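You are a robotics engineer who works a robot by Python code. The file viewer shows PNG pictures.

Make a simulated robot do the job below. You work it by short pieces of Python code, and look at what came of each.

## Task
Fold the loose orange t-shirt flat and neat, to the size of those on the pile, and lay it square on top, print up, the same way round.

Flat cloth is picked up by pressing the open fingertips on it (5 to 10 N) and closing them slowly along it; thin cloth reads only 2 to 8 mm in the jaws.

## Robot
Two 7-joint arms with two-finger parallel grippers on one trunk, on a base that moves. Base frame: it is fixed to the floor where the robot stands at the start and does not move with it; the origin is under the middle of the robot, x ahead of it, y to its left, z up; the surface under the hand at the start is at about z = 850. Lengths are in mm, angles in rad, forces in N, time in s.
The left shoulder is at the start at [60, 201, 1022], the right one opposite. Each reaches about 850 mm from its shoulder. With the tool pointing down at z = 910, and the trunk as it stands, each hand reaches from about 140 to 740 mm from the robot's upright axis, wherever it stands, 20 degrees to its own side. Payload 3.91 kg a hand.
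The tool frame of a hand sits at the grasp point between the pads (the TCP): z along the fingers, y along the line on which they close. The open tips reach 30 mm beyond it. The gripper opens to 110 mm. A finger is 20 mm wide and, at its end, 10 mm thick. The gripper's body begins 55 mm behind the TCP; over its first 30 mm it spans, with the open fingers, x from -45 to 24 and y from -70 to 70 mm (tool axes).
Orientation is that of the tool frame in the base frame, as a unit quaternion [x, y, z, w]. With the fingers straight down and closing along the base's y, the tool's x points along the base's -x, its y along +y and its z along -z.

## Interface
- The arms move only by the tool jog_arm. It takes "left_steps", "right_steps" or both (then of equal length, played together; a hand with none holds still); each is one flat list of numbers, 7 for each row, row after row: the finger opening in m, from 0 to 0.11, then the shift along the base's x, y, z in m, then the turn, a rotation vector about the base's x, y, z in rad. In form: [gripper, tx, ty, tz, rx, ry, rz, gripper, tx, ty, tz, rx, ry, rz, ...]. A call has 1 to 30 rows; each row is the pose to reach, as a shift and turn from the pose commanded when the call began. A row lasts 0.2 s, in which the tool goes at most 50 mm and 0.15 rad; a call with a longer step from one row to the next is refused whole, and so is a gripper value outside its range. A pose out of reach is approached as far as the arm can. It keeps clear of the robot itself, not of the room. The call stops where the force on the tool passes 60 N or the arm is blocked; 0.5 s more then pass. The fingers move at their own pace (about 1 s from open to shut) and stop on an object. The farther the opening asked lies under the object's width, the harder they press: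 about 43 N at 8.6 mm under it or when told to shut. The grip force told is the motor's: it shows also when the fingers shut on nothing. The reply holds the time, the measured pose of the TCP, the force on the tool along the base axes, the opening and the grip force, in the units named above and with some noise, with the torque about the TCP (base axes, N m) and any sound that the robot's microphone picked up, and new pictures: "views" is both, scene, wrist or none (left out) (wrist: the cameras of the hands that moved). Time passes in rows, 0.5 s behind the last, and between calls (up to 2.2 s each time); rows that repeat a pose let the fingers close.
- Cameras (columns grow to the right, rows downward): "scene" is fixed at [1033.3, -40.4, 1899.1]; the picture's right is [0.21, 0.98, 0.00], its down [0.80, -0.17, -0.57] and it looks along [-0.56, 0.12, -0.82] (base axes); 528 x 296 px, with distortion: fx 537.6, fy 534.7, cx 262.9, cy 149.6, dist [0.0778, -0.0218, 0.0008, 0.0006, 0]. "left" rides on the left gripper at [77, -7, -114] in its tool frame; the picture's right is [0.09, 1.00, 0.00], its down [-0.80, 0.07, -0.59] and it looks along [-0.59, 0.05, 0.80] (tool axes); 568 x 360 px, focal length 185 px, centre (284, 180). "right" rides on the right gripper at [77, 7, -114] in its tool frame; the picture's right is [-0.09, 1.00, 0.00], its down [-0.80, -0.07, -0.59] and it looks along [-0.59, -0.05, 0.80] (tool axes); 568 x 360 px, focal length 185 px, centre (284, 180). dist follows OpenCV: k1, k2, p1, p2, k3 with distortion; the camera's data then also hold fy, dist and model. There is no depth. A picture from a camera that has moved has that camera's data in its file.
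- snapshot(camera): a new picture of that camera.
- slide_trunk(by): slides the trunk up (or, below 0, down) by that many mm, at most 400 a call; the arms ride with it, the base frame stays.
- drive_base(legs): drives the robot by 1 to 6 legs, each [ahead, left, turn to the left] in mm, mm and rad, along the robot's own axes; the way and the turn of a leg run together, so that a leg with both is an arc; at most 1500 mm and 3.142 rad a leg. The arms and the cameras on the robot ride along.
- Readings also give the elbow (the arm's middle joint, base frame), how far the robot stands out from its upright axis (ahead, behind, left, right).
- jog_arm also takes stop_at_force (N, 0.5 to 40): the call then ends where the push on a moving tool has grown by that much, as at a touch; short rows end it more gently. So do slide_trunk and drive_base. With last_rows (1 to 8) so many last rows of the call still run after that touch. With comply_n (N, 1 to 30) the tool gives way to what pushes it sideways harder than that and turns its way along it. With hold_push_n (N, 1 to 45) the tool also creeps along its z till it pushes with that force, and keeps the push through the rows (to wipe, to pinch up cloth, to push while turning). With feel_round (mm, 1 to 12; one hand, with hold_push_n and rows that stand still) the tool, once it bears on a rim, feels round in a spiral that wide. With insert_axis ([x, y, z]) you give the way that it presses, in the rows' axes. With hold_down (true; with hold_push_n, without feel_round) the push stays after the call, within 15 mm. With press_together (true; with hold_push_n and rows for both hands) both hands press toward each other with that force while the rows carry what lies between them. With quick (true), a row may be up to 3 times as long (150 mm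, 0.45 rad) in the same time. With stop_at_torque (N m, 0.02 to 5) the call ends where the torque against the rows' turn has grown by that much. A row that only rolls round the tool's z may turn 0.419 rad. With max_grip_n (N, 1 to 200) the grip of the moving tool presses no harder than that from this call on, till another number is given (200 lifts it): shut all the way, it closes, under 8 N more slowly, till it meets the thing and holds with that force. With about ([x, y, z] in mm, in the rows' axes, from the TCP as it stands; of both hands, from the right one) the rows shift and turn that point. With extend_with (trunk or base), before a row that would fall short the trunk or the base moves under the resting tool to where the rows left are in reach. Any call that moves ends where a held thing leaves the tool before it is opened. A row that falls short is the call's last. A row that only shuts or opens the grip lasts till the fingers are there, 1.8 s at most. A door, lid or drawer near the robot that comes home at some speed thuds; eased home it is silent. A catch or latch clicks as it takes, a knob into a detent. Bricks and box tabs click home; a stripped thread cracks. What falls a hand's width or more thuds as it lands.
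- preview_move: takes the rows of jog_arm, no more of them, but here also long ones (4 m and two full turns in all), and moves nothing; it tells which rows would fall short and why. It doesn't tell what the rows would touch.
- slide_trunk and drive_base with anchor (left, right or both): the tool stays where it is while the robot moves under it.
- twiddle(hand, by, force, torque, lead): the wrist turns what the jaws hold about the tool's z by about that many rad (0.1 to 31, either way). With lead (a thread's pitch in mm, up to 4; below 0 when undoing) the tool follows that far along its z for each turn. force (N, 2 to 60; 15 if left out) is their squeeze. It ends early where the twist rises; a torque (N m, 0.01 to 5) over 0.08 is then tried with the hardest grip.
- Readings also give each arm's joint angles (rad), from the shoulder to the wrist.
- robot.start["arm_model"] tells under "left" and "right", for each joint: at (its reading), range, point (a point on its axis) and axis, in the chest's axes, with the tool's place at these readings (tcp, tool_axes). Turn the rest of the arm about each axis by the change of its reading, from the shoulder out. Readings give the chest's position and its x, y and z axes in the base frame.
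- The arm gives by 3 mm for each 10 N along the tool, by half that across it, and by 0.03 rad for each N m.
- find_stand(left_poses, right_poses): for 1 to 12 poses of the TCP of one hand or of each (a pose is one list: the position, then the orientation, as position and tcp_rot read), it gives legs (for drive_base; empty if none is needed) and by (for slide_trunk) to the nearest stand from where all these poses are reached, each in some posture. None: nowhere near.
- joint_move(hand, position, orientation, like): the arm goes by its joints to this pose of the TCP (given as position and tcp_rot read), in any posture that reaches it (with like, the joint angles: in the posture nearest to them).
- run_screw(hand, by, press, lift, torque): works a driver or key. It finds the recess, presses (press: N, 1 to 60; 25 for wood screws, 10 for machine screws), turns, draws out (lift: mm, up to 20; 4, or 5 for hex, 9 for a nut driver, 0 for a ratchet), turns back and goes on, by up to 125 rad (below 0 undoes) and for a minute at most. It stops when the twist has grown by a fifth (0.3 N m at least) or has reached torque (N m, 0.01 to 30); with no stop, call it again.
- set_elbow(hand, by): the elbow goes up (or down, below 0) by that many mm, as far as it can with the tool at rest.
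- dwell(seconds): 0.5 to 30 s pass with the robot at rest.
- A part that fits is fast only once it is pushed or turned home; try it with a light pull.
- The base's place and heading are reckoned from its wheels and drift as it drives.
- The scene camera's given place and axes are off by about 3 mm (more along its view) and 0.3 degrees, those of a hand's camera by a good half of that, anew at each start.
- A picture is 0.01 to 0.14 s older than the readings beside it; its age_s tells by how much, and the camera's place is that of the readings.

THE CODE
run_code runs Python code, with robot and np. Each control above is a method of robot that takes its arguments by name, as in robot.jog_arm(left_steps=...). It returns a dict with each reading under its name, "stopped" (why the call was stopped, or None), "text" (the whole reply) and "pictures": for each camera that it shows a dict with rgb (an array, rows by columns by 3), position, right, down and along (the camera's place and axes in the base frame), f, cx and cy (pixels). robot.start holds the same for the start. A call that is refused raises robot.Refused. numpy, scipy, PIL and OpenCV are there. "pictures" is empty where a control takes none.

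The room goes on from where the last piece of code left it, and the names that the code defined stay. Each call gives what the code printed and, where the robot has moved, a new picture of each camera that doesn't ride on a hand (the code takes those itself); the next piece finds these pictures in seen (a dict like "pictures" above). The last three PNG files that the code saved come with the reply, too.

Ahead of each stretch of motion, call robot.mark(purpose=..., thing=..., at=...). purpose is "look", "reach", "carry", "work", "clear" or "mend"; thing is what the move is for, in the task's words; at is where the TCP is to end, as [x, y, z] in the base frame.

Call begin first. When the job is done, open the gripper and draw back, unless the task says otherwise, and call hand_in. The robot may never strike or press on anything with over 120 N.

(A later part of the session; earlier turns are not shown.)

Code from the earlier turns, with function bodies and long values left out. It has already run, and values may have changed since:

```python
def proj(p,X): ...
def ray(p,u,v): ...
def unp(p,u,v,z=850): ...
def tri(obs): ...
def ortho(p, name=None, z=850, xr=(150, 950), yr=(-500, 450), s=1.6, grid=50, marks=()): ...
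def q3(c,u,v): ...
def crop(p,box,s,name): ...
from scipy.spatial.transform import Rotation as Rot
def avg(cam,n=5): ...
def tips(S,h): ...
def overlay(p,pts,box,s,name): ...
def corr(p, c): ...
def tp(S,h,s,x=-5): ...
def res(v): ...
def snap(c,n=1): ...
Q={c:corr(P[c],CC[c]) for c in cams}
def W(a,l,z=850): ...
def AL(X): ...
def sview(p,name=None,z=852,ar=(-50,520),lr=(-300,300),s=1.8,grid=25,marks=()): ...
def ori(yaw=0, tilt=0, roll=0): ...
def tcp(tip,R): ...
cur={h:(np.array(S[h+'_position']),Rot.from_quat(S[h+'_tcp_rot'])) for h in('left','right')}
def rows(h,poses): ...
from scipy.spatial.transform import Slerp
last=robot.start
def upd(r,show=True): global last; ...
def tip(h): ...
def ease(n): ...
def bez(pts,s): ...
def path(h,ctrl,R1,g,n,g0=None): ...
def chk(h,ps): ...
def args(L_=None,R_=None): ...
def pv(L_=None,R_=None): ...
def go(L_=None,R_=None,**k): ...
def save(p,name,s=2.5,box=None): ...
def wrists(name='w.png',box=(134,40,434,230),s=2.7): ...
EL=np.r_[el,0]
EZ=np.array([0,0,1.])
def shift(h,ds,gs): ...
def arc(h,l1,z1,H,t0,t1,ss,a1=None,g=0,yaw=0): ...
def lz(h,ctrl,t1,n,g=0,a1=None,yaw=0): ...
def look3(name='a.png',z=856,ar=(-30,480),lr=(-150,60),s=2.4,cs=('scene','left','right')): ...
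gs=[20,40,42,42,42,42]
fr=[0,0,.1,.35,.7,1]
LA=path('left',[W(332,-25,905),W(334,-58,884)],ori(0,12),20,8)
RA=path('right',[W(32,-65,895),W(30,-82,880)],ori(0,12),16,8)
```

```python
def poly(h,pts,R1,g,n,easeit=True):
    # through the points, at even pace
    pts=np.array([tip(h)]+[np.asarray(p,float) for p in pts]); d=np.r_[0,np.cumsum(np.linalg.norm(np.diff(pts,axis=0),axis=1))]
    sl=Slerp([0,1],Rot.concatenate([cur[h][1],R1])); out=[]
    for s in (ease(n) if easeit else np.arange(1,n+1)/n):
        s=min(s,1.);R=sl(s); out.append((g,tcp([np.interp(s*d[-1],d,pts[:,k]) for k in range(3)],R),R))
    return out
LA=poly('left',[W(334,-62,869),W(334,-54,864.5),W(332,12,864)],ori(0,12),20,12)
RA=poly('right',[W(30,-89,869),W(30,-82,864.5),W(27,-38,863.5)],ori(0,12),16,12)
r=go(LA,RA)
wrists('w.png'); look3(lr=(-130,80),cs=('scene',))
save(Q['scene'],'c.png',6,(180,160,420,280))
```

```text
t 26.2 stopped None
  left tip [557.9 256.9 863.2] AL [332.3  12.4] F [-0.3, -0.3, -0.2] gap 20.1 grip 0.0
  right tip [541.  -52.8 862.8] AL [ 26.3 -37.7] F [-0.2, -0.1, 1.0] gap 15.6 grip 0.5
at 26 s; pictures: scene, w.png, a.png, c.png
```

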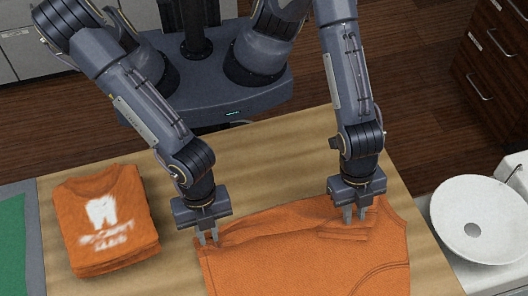

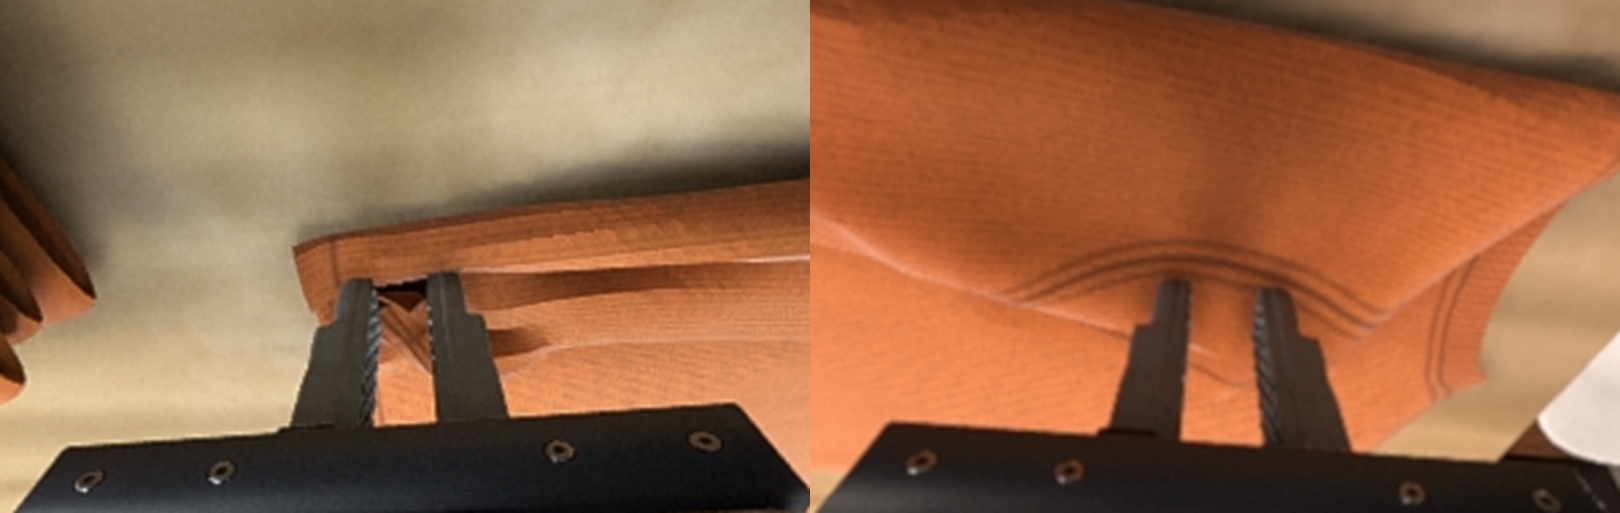

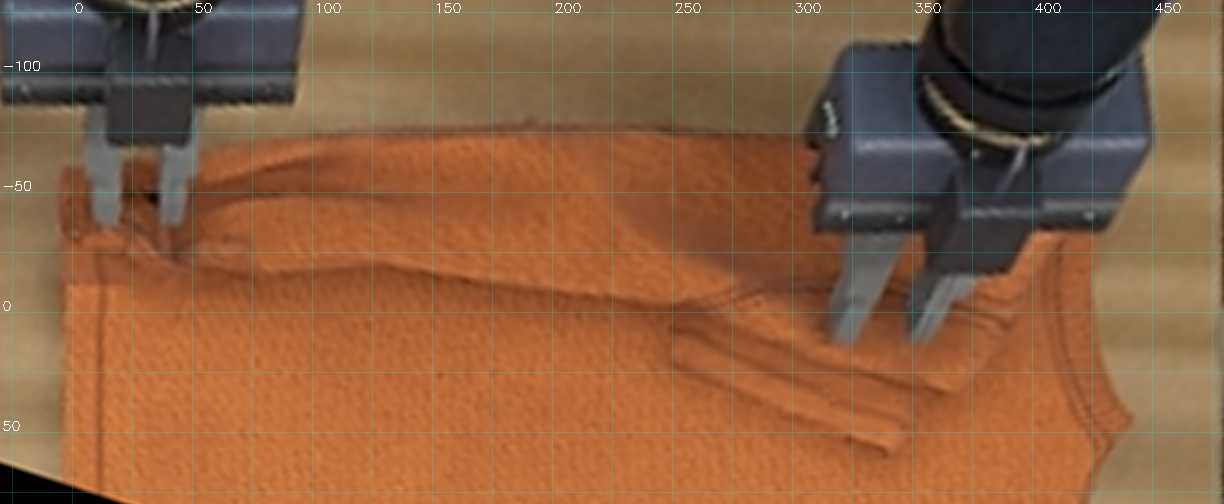

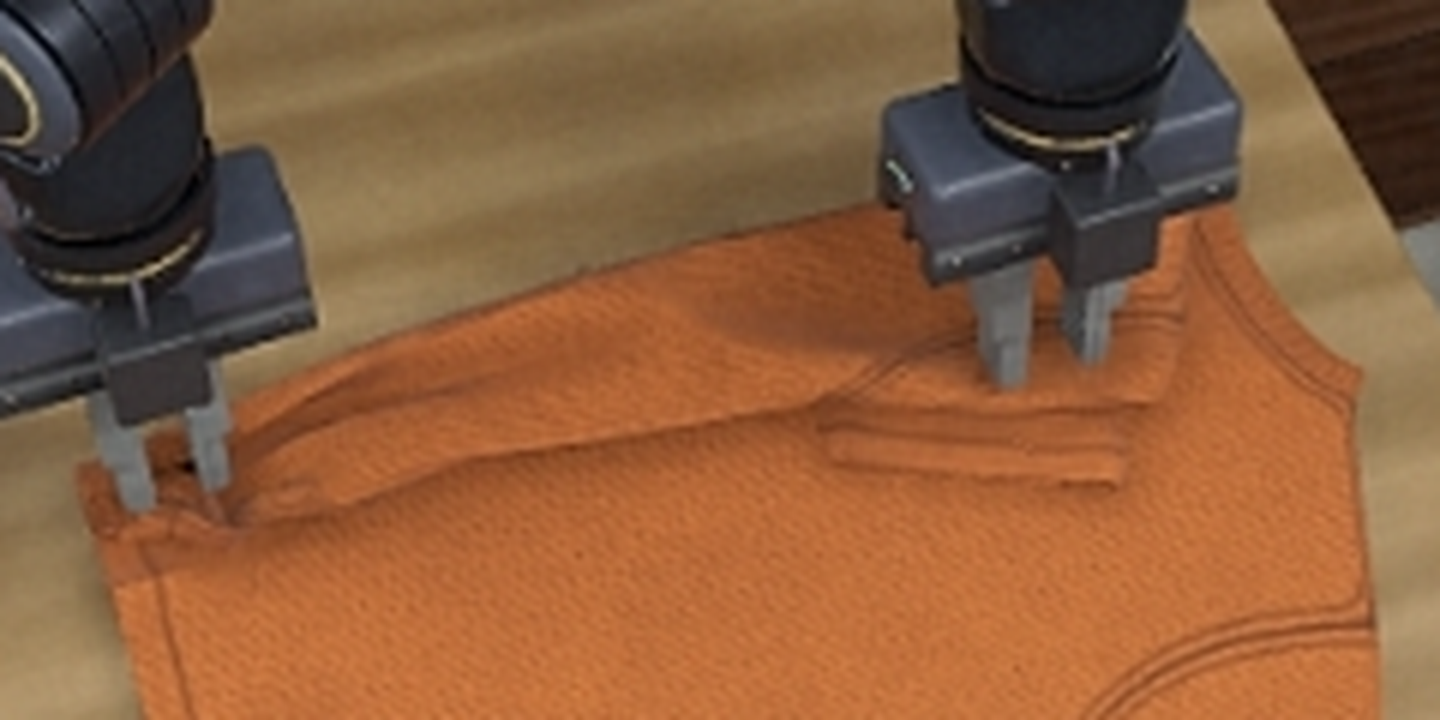

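```python
LA=poly('left',[W(333,6,861.5),W(335,-38,860.5)],ori(0,6),20,10)
RA=poly('right',[W(27,-44,862),W(29,-88,861)],ori(0,6),16,10)
robot.mark(purpose='mend',thing='draw the near flap of the t-shirt back to its fold line',at=[float(x) for x in LA[-1][1]])
r=go(LA,RA)
wrists('w.png'); look3(lr=(-130,80),cs=('scene',))
save(Q['scene'],'c.png',6,(180,160,420,280))
```

```text
t 28.4 stopped None
  left tip [507.4 254.2 860.8] AL [335.1 -38.2] F [0.5, 0.0, -0.4] gap 20.1 grip 0.1
  right tip [490.2 -55.1 860.9] AL [ 29.4 -88.4] F [0.2, 0.0, 0.0] gap 15.6 grip 0.1
at 28 s; pictures: scene, w.png, a.png, c.png
```

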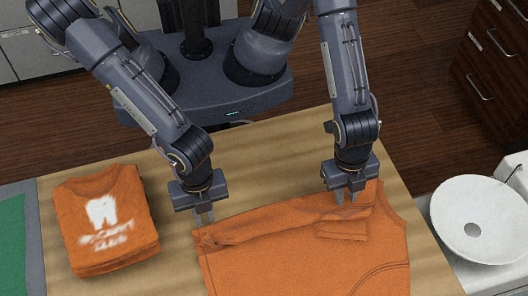

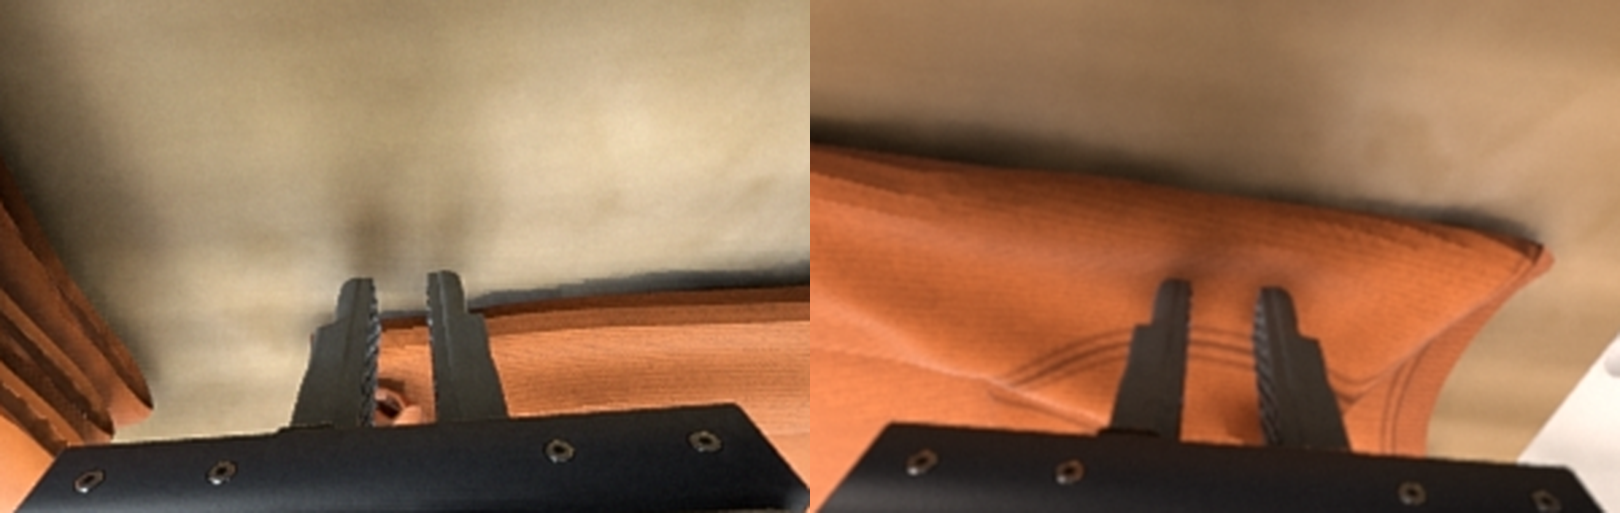

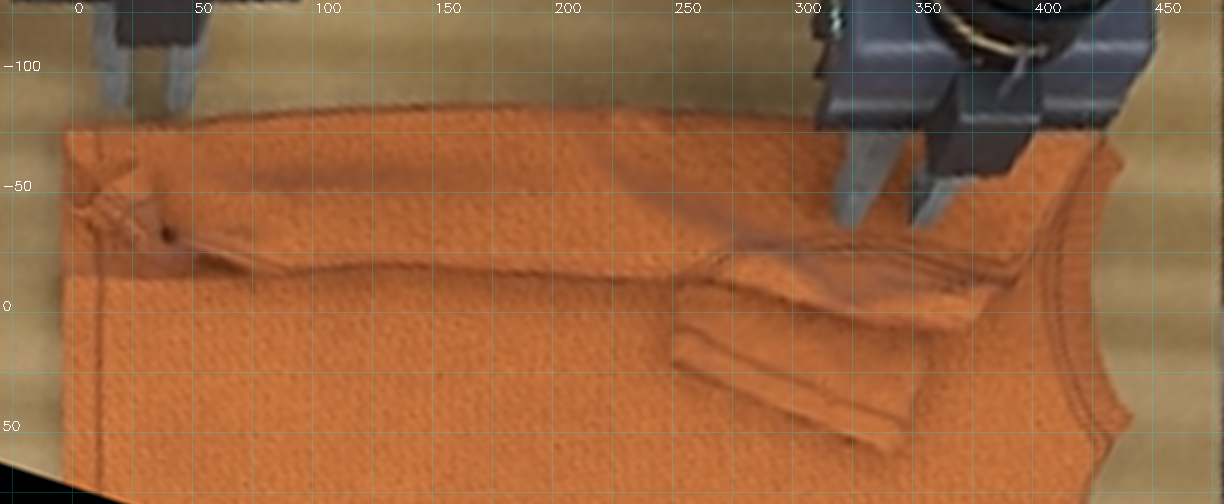

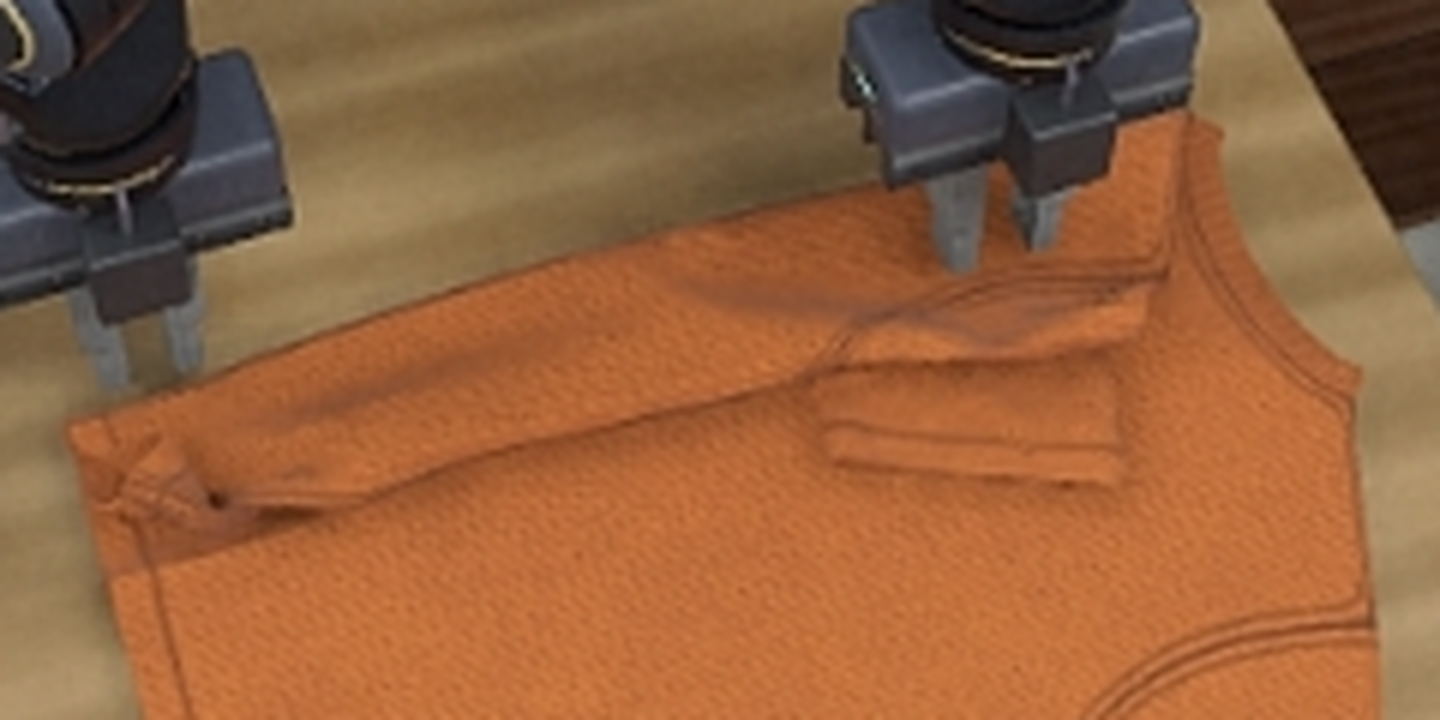

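```python
LA=poly('left',[W(337,-42,858.5),W(345,-72,858)],ori(0,3),20,8)
RA=path('right',[W(28,-88,900),W(24,-48,895)],ori(0,-15),40,8)
r=go(LA,RA)
wrists('w.png'); look3(lr=(-130,80),cs=('scene',))
save(Q['scene'],'c.png',6,(180,160,420,280))
```

```text
t 30.5 stopped None
  left tip [473.  260.2 858.1] AL [344.7 -71.8] F [0.3, -0.2, -0.2] gap 20.1 grip 0.0
  right tip [531.2 -56.  895.1] AL [ 24.1 -47.7] F [-0.2, 0.1, 0.1] gap 39.4 grip 0.0
at 30 s; pictures: scene, w.png, a.png, c.png
```

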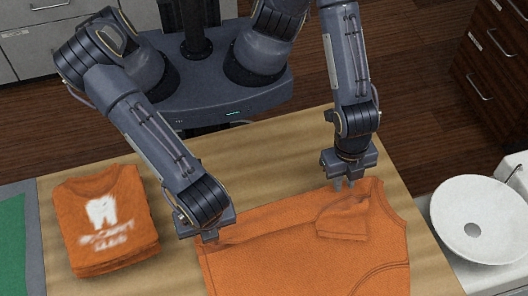

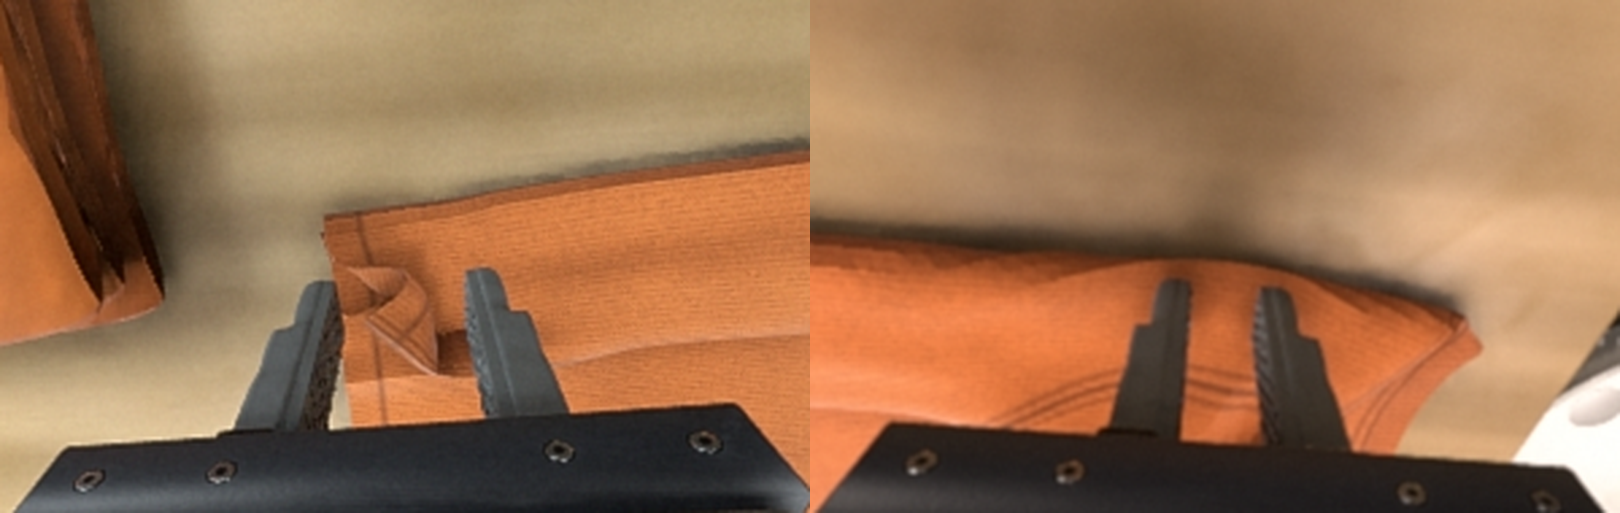

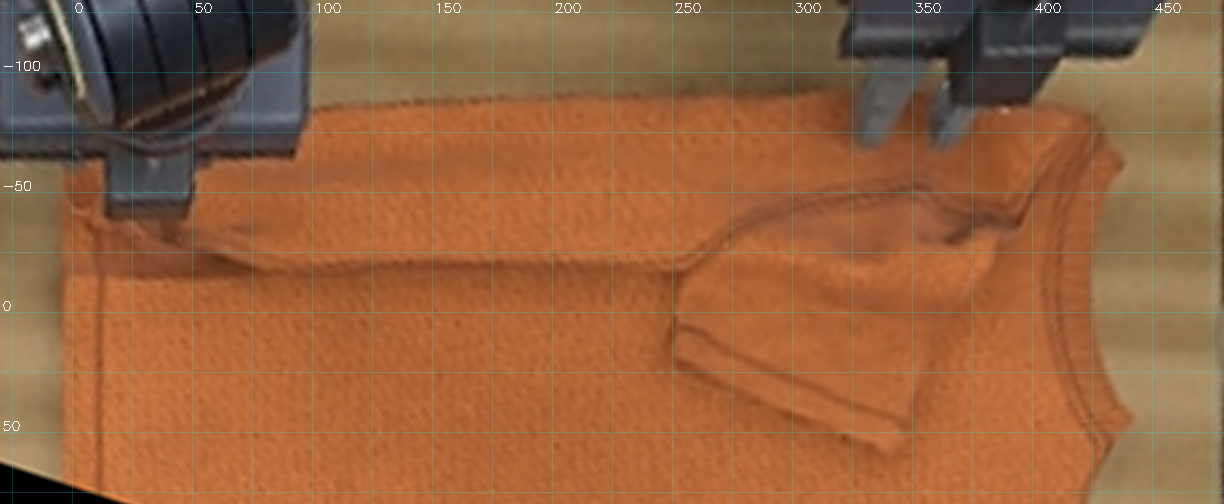

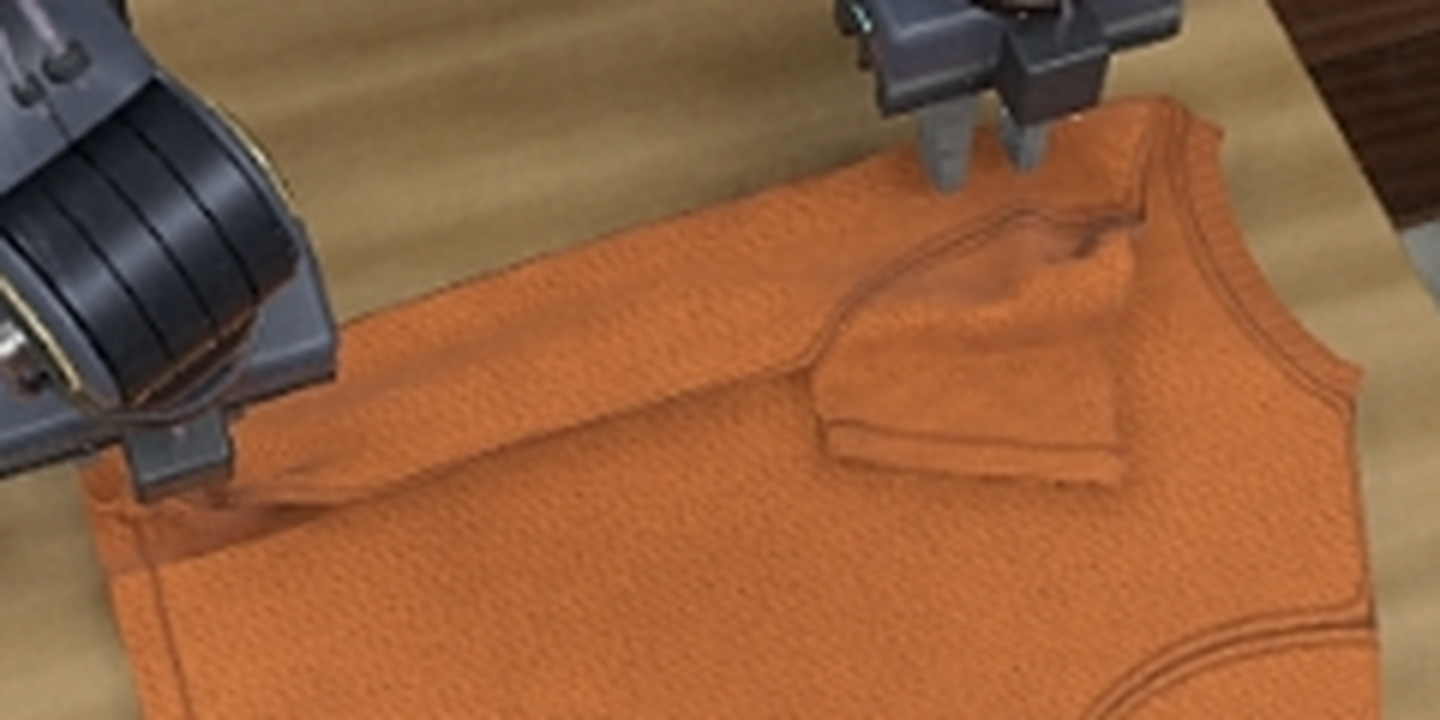

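```python
Q['right']=snap('right',6)
save(Q['right'],'a.png',12,(230,100,350,205)); sview(Q['right'],'b.png',z=862,ar=(-30,130),lr=(-110,20),s=7)
save(Q['left'],'c.png',5,(0,100,300,230))
```

```text
at 30 s; pictures: a.png, b.png, c.png
```

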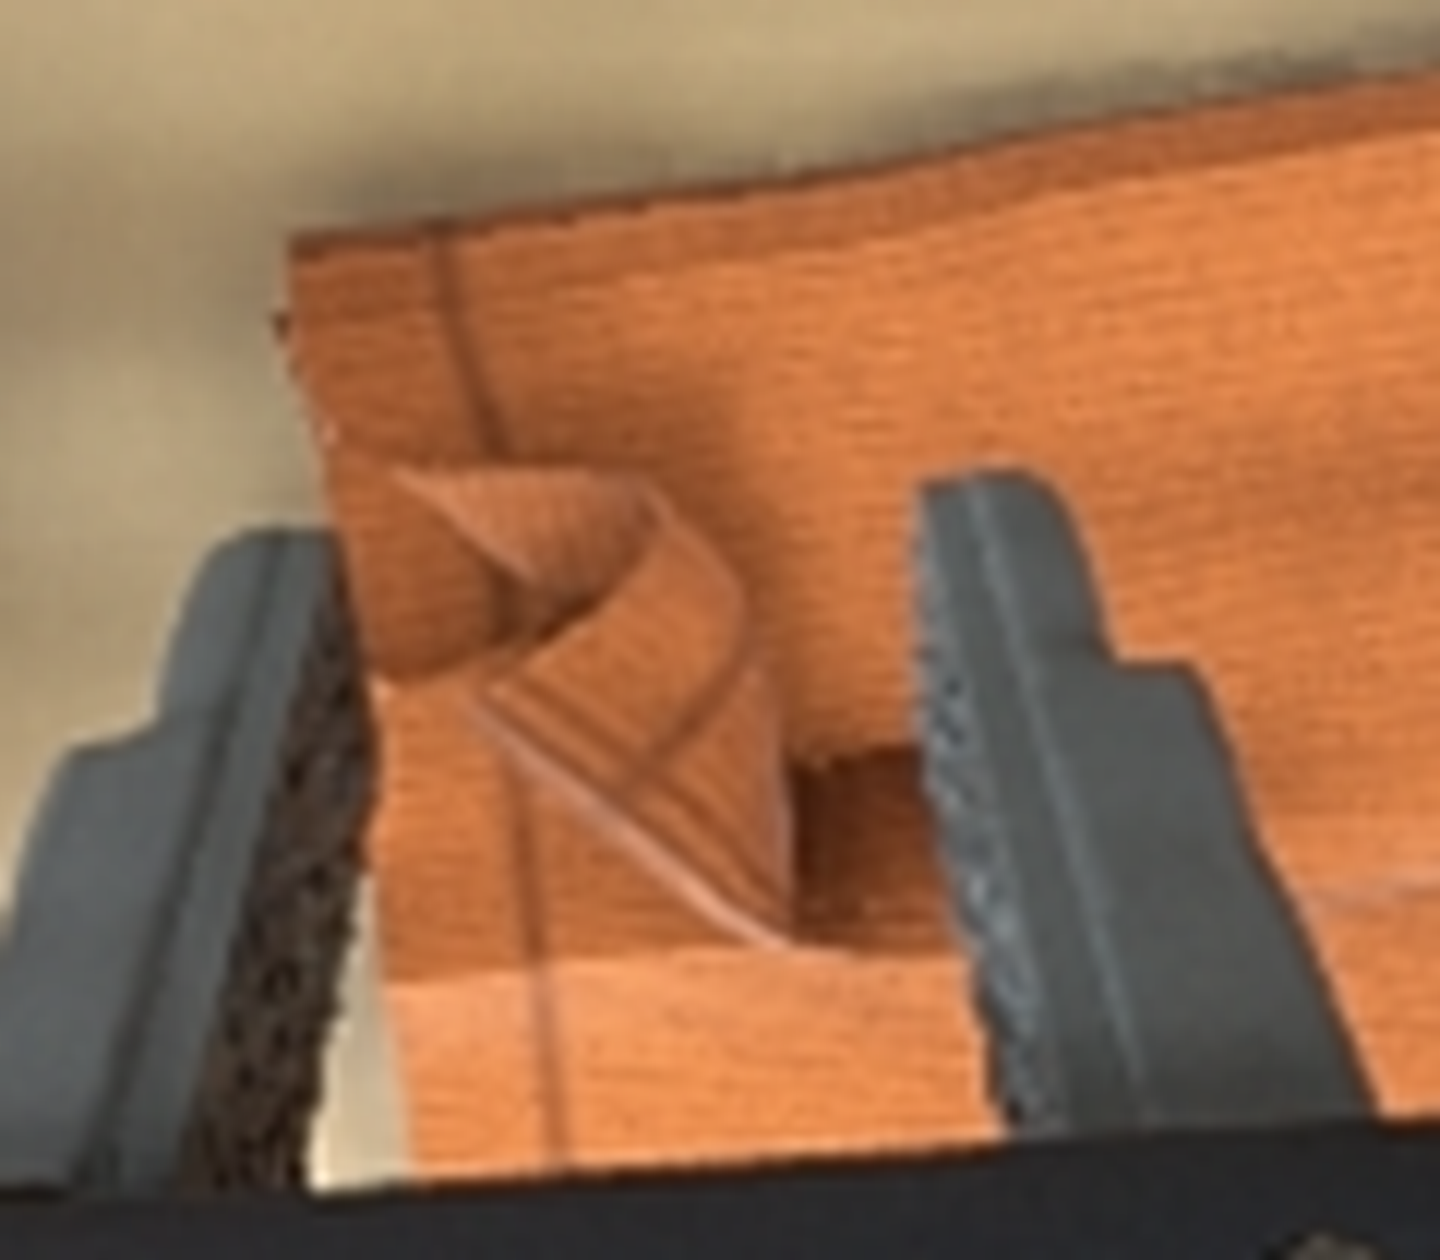

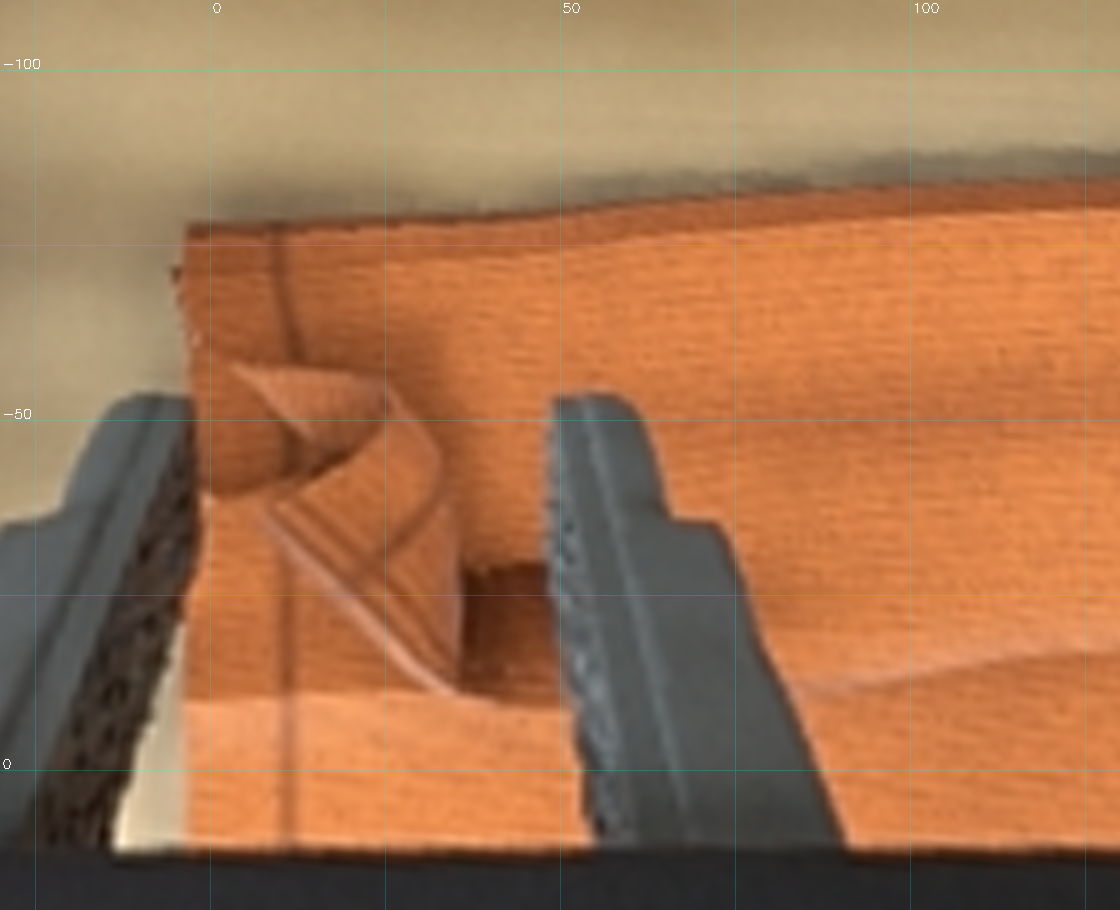

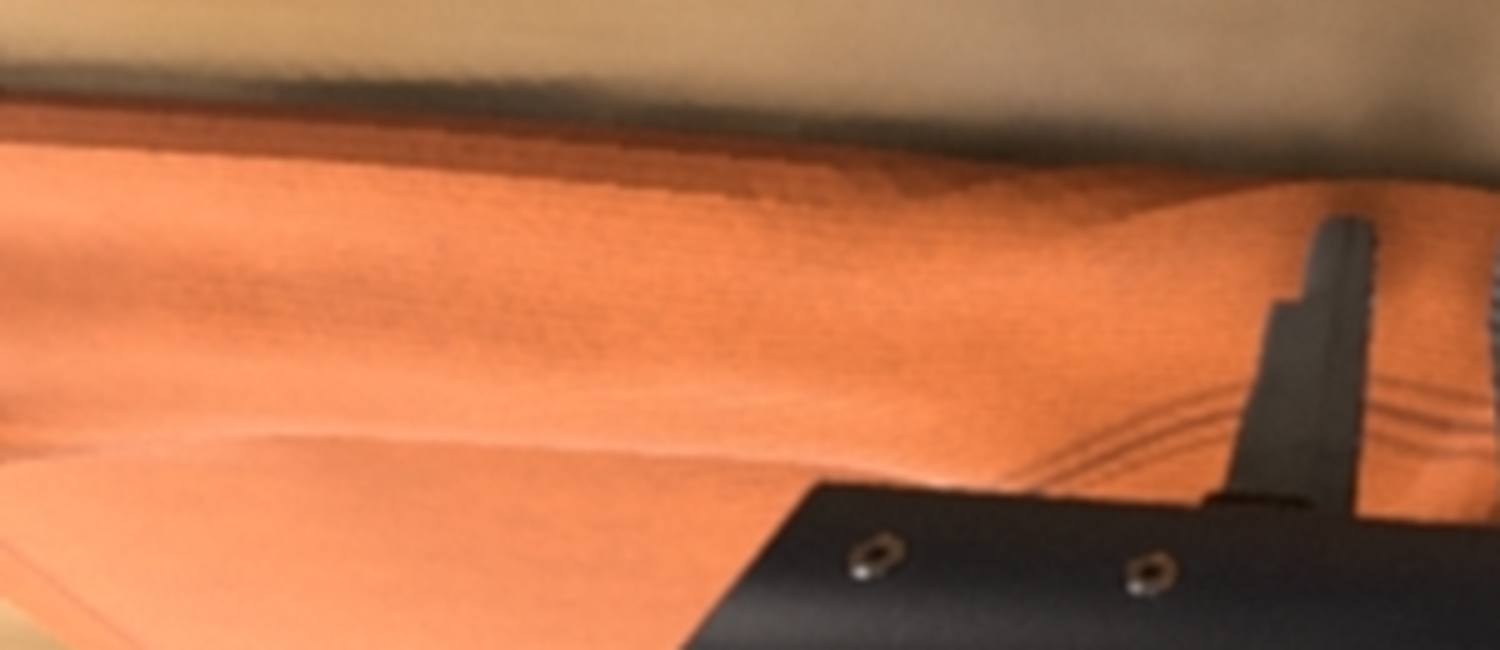

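```python
def byfinger(pt,R,g,side):
    # tip centre for which the finger on that side (tool y) has its tip at pt
    return np.asarray(pt,float)-R.apply([0,side*(g/2+5),0])
Rs=ori(78,0,-12)
e=byfinger(W(24,-90,868),Rs,6,1)
RA=path('right',[W(25,-95,905),e+[0,0,25],e],Rs,6,13)
pv(None,RA)
robot.mark(purpose='mend',thing='smooth the curled hem corner of the t-shirt',at=[float(x) for x in RA[-1][1]])
r=go(None,RA)
wrists('w.png'); look3(lr=(-130,80),cs=('scene',))
save(Q['right'],'c.png',8,(200,80,370,205))
```

```text
[array([8.264, 0.155])] every row is in reach
Traceback (most recent call last):
  File "code24", line 10, in <module>
    r=go(None,RA)
  File "code8", line 39, in go
    def go(L_=None,R_=None,**k): return upd(robot.jog_arm(**args(L_,R_),**k))
                                            ~~~~~~~~~~~~~^^^^^^^^^^^^^^^^^^^
Refused: row 6 steps farther than a row can; nothing moved
at 30 s; pictures: scene
```

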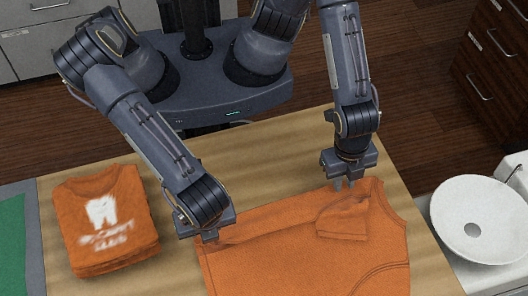

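```python
RA=path('right',[W(25,-95,905),e+[0,0,25],e],Rs,6,14)
print(chk('right',RA))
r=go(None,RA)
wrists('w.png'); look3(lr=(-130,80),cs=('scene',))
save(Q['right'],'c.png',8,(200,80,370,205))
```

```text
[7.718 0.144]
t 33.8 stopped None
  left tip [473.2 260.1 858.1] AL [344.6 -71.6] F [0.2, -0.3, -0.1] gap 20.1 grip 0.0
  right tip [496.6 -62.  869.9] AL [ 21.8 -82.8] F [0.4, -0.2, 0.1] gap 5.4 grip 0.2
at 34 s; pictures: scene, w.png, a.png, c.png
```

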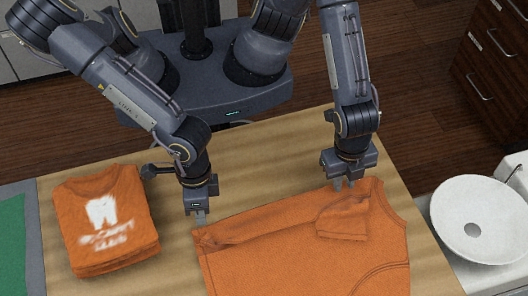

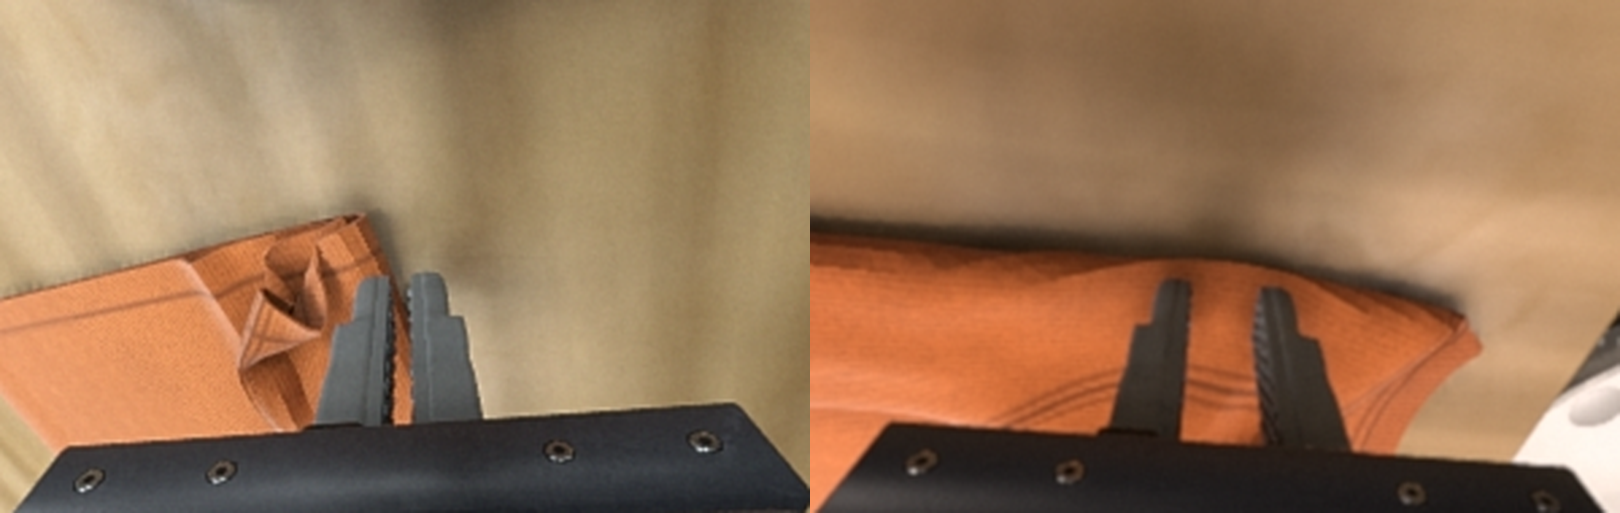

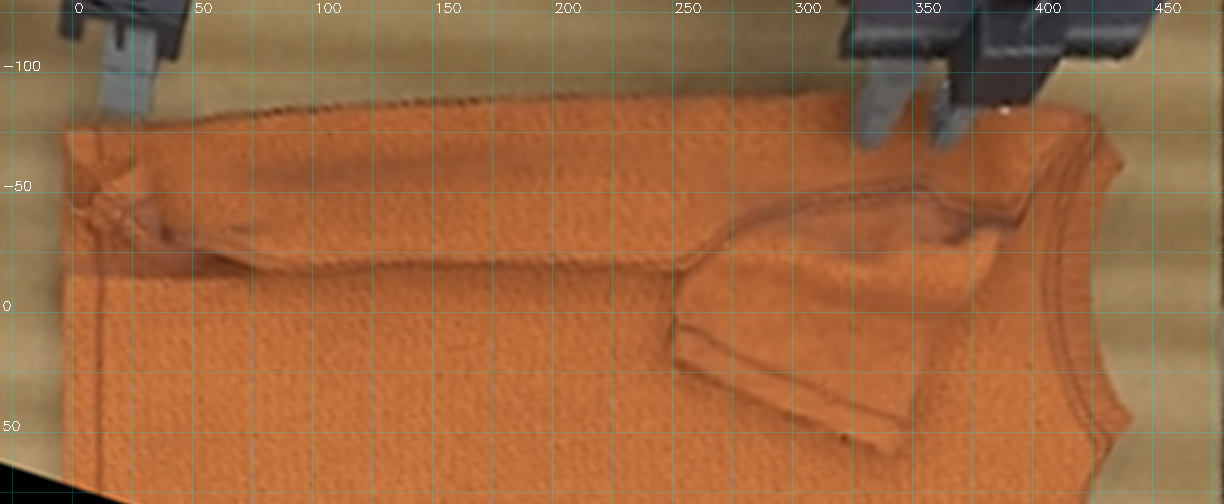

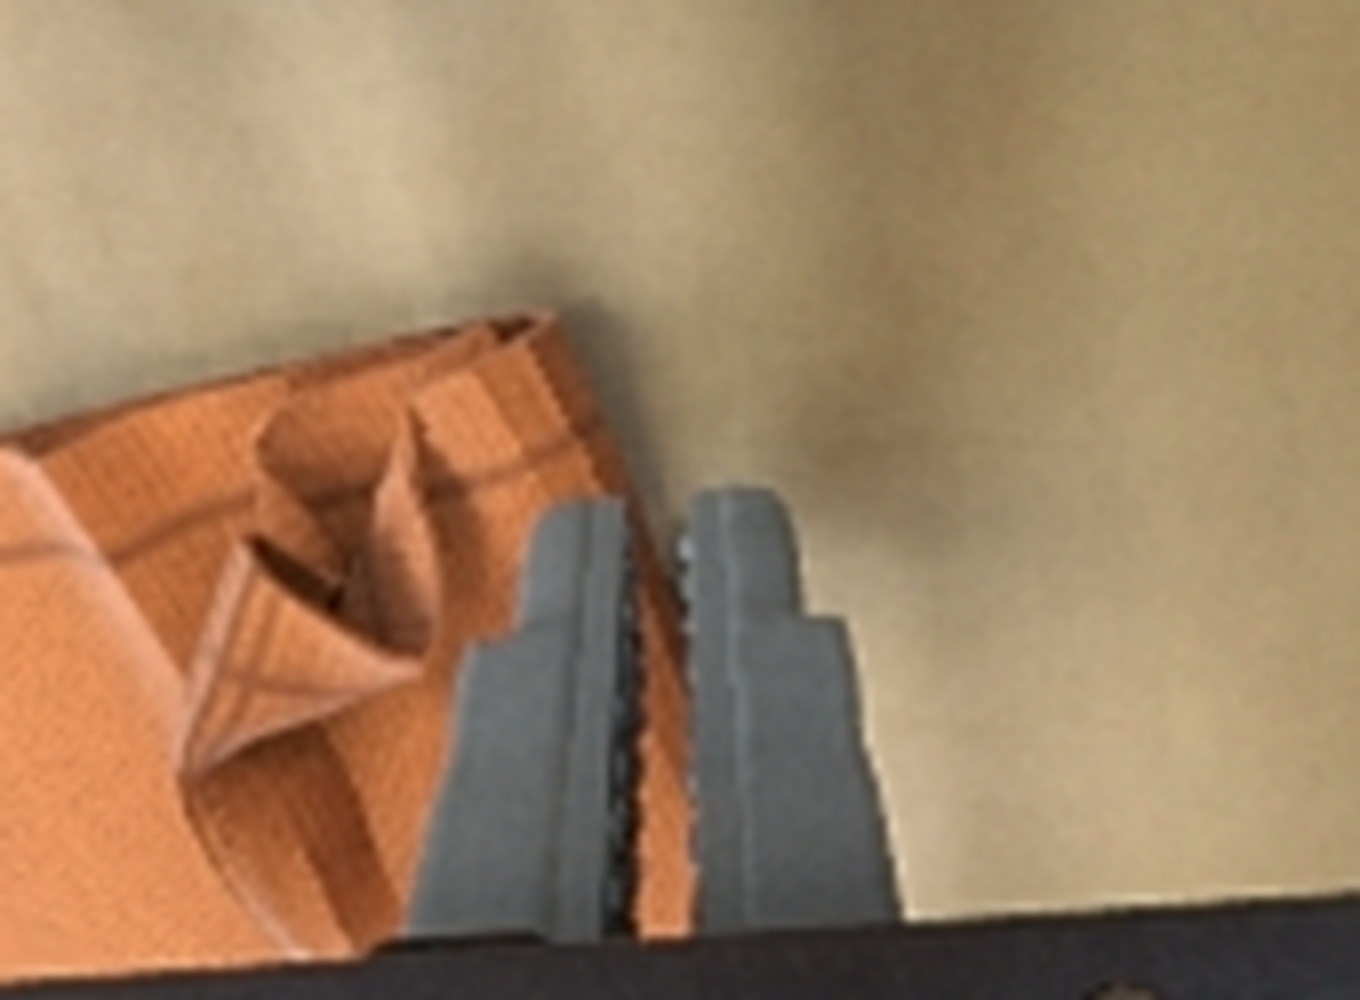

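```python
e=byfinger(W(21,-71,857),Rs,6,1)
RA=poly('right',[byfinger(W(21.5,-73,867),Rs,6,1),e],Rs,6,5)
r=go(None,RA)
r=go(shift('left',[-1*EZ]*4,[20]*4),shift('right',[-1*EZ]*4,[6]*4),hold_push_n=4)
wrists('w.png')
```

```text
t 35.3 stopped None
  left tip [473.2 260.1 858.1] AL [344.6 -71.6] F [0.3, 0.0, -0.3] gap 20.1 grip 0.0
  right tip [516.9 -62.2 858.7] AL [ 19.5 -62.6] F [0.2, 0.0, 0.3] gap 5.4 grip 0.0
t 36.7 stopped None
  left tip [472.9 259.8 853.9] AL [344.4 -71.9] F [0.6, -0.3, 2.8] gap 20.1 grip 0.0
  right tip [517.2 -62.3 855.1] AL [ 19.4 -62.3] F [0.4, 0.1, 4.4] gap 5.1 grip 0.0
at 37 s; pictures: scene, w.png
```

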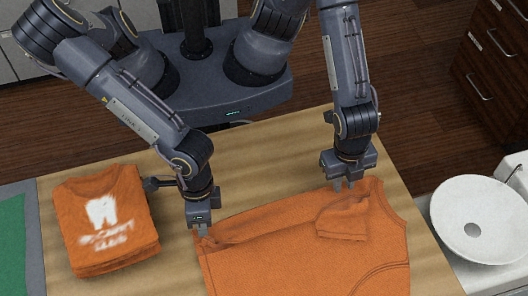

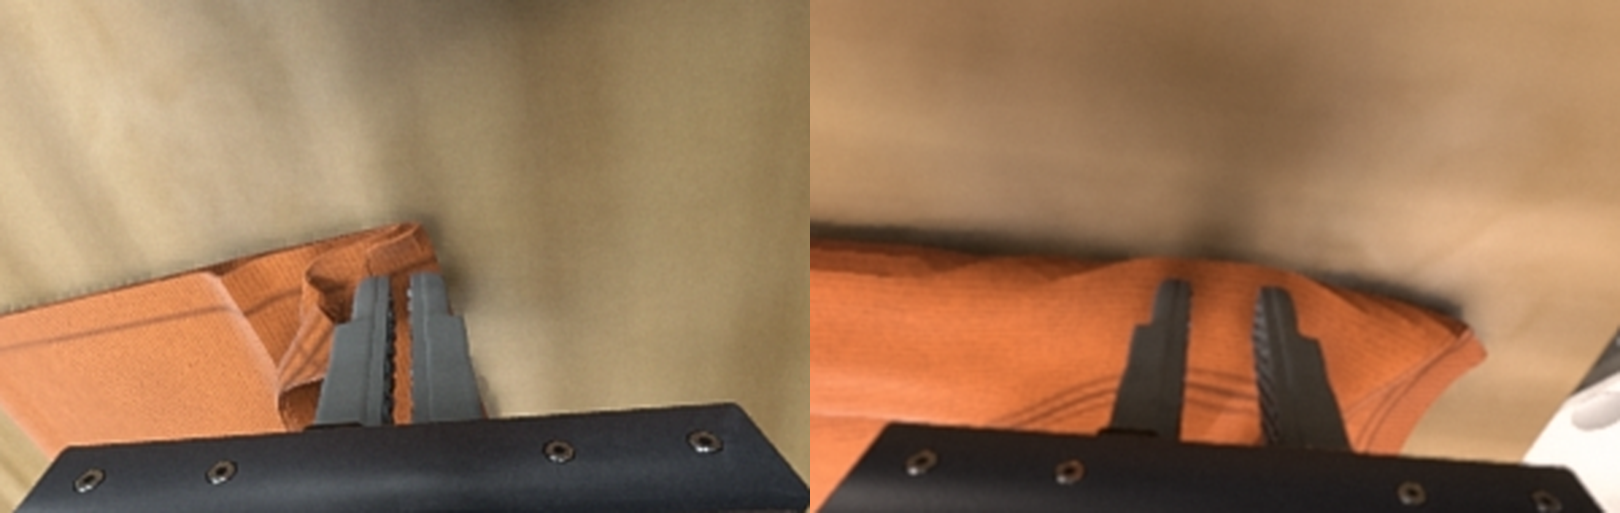

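```python
g0=last['right_finger_gap']; Rr=cur['right'][1]
pin=tip('right')+Rr.apply([0,g0/2+5,0])
gg=[g0,12,19,26,33,40,47,54,61,66,66]
RA=[]
for i in range(len(gg)):
    gc=gg[min(i+1,len(gg)-1)]; ga=gg[i]; f=(ga-g0)/(66-g0)
    R=ori(78,0,-12+6.5*f)
    RA.append((gc,tcp(byfinger(pin,R,ga,1),R),R))
r=go(None,RA,hold_push_n=4)
wrists('w.png'); look3(lr=(-130,80),cs=('scene',))
save(Q['right'],'c.png',7,(170,80,390,205))
```

```text
t 39.2 stopped None
  left tip [472.9 259.8 853.9] AL [344.4 -71.9] F [0.6, -0.1, 2.7] gap 20.1 grip 0.0
  right tip [547.  -65.3 857. ] AL [ 13.2 -33. ] F [-0.7, 0.3, 3.3] gap 66.0 grip 0.2
at 39 s; pictures: scene, w.png, a.png, c.png
```

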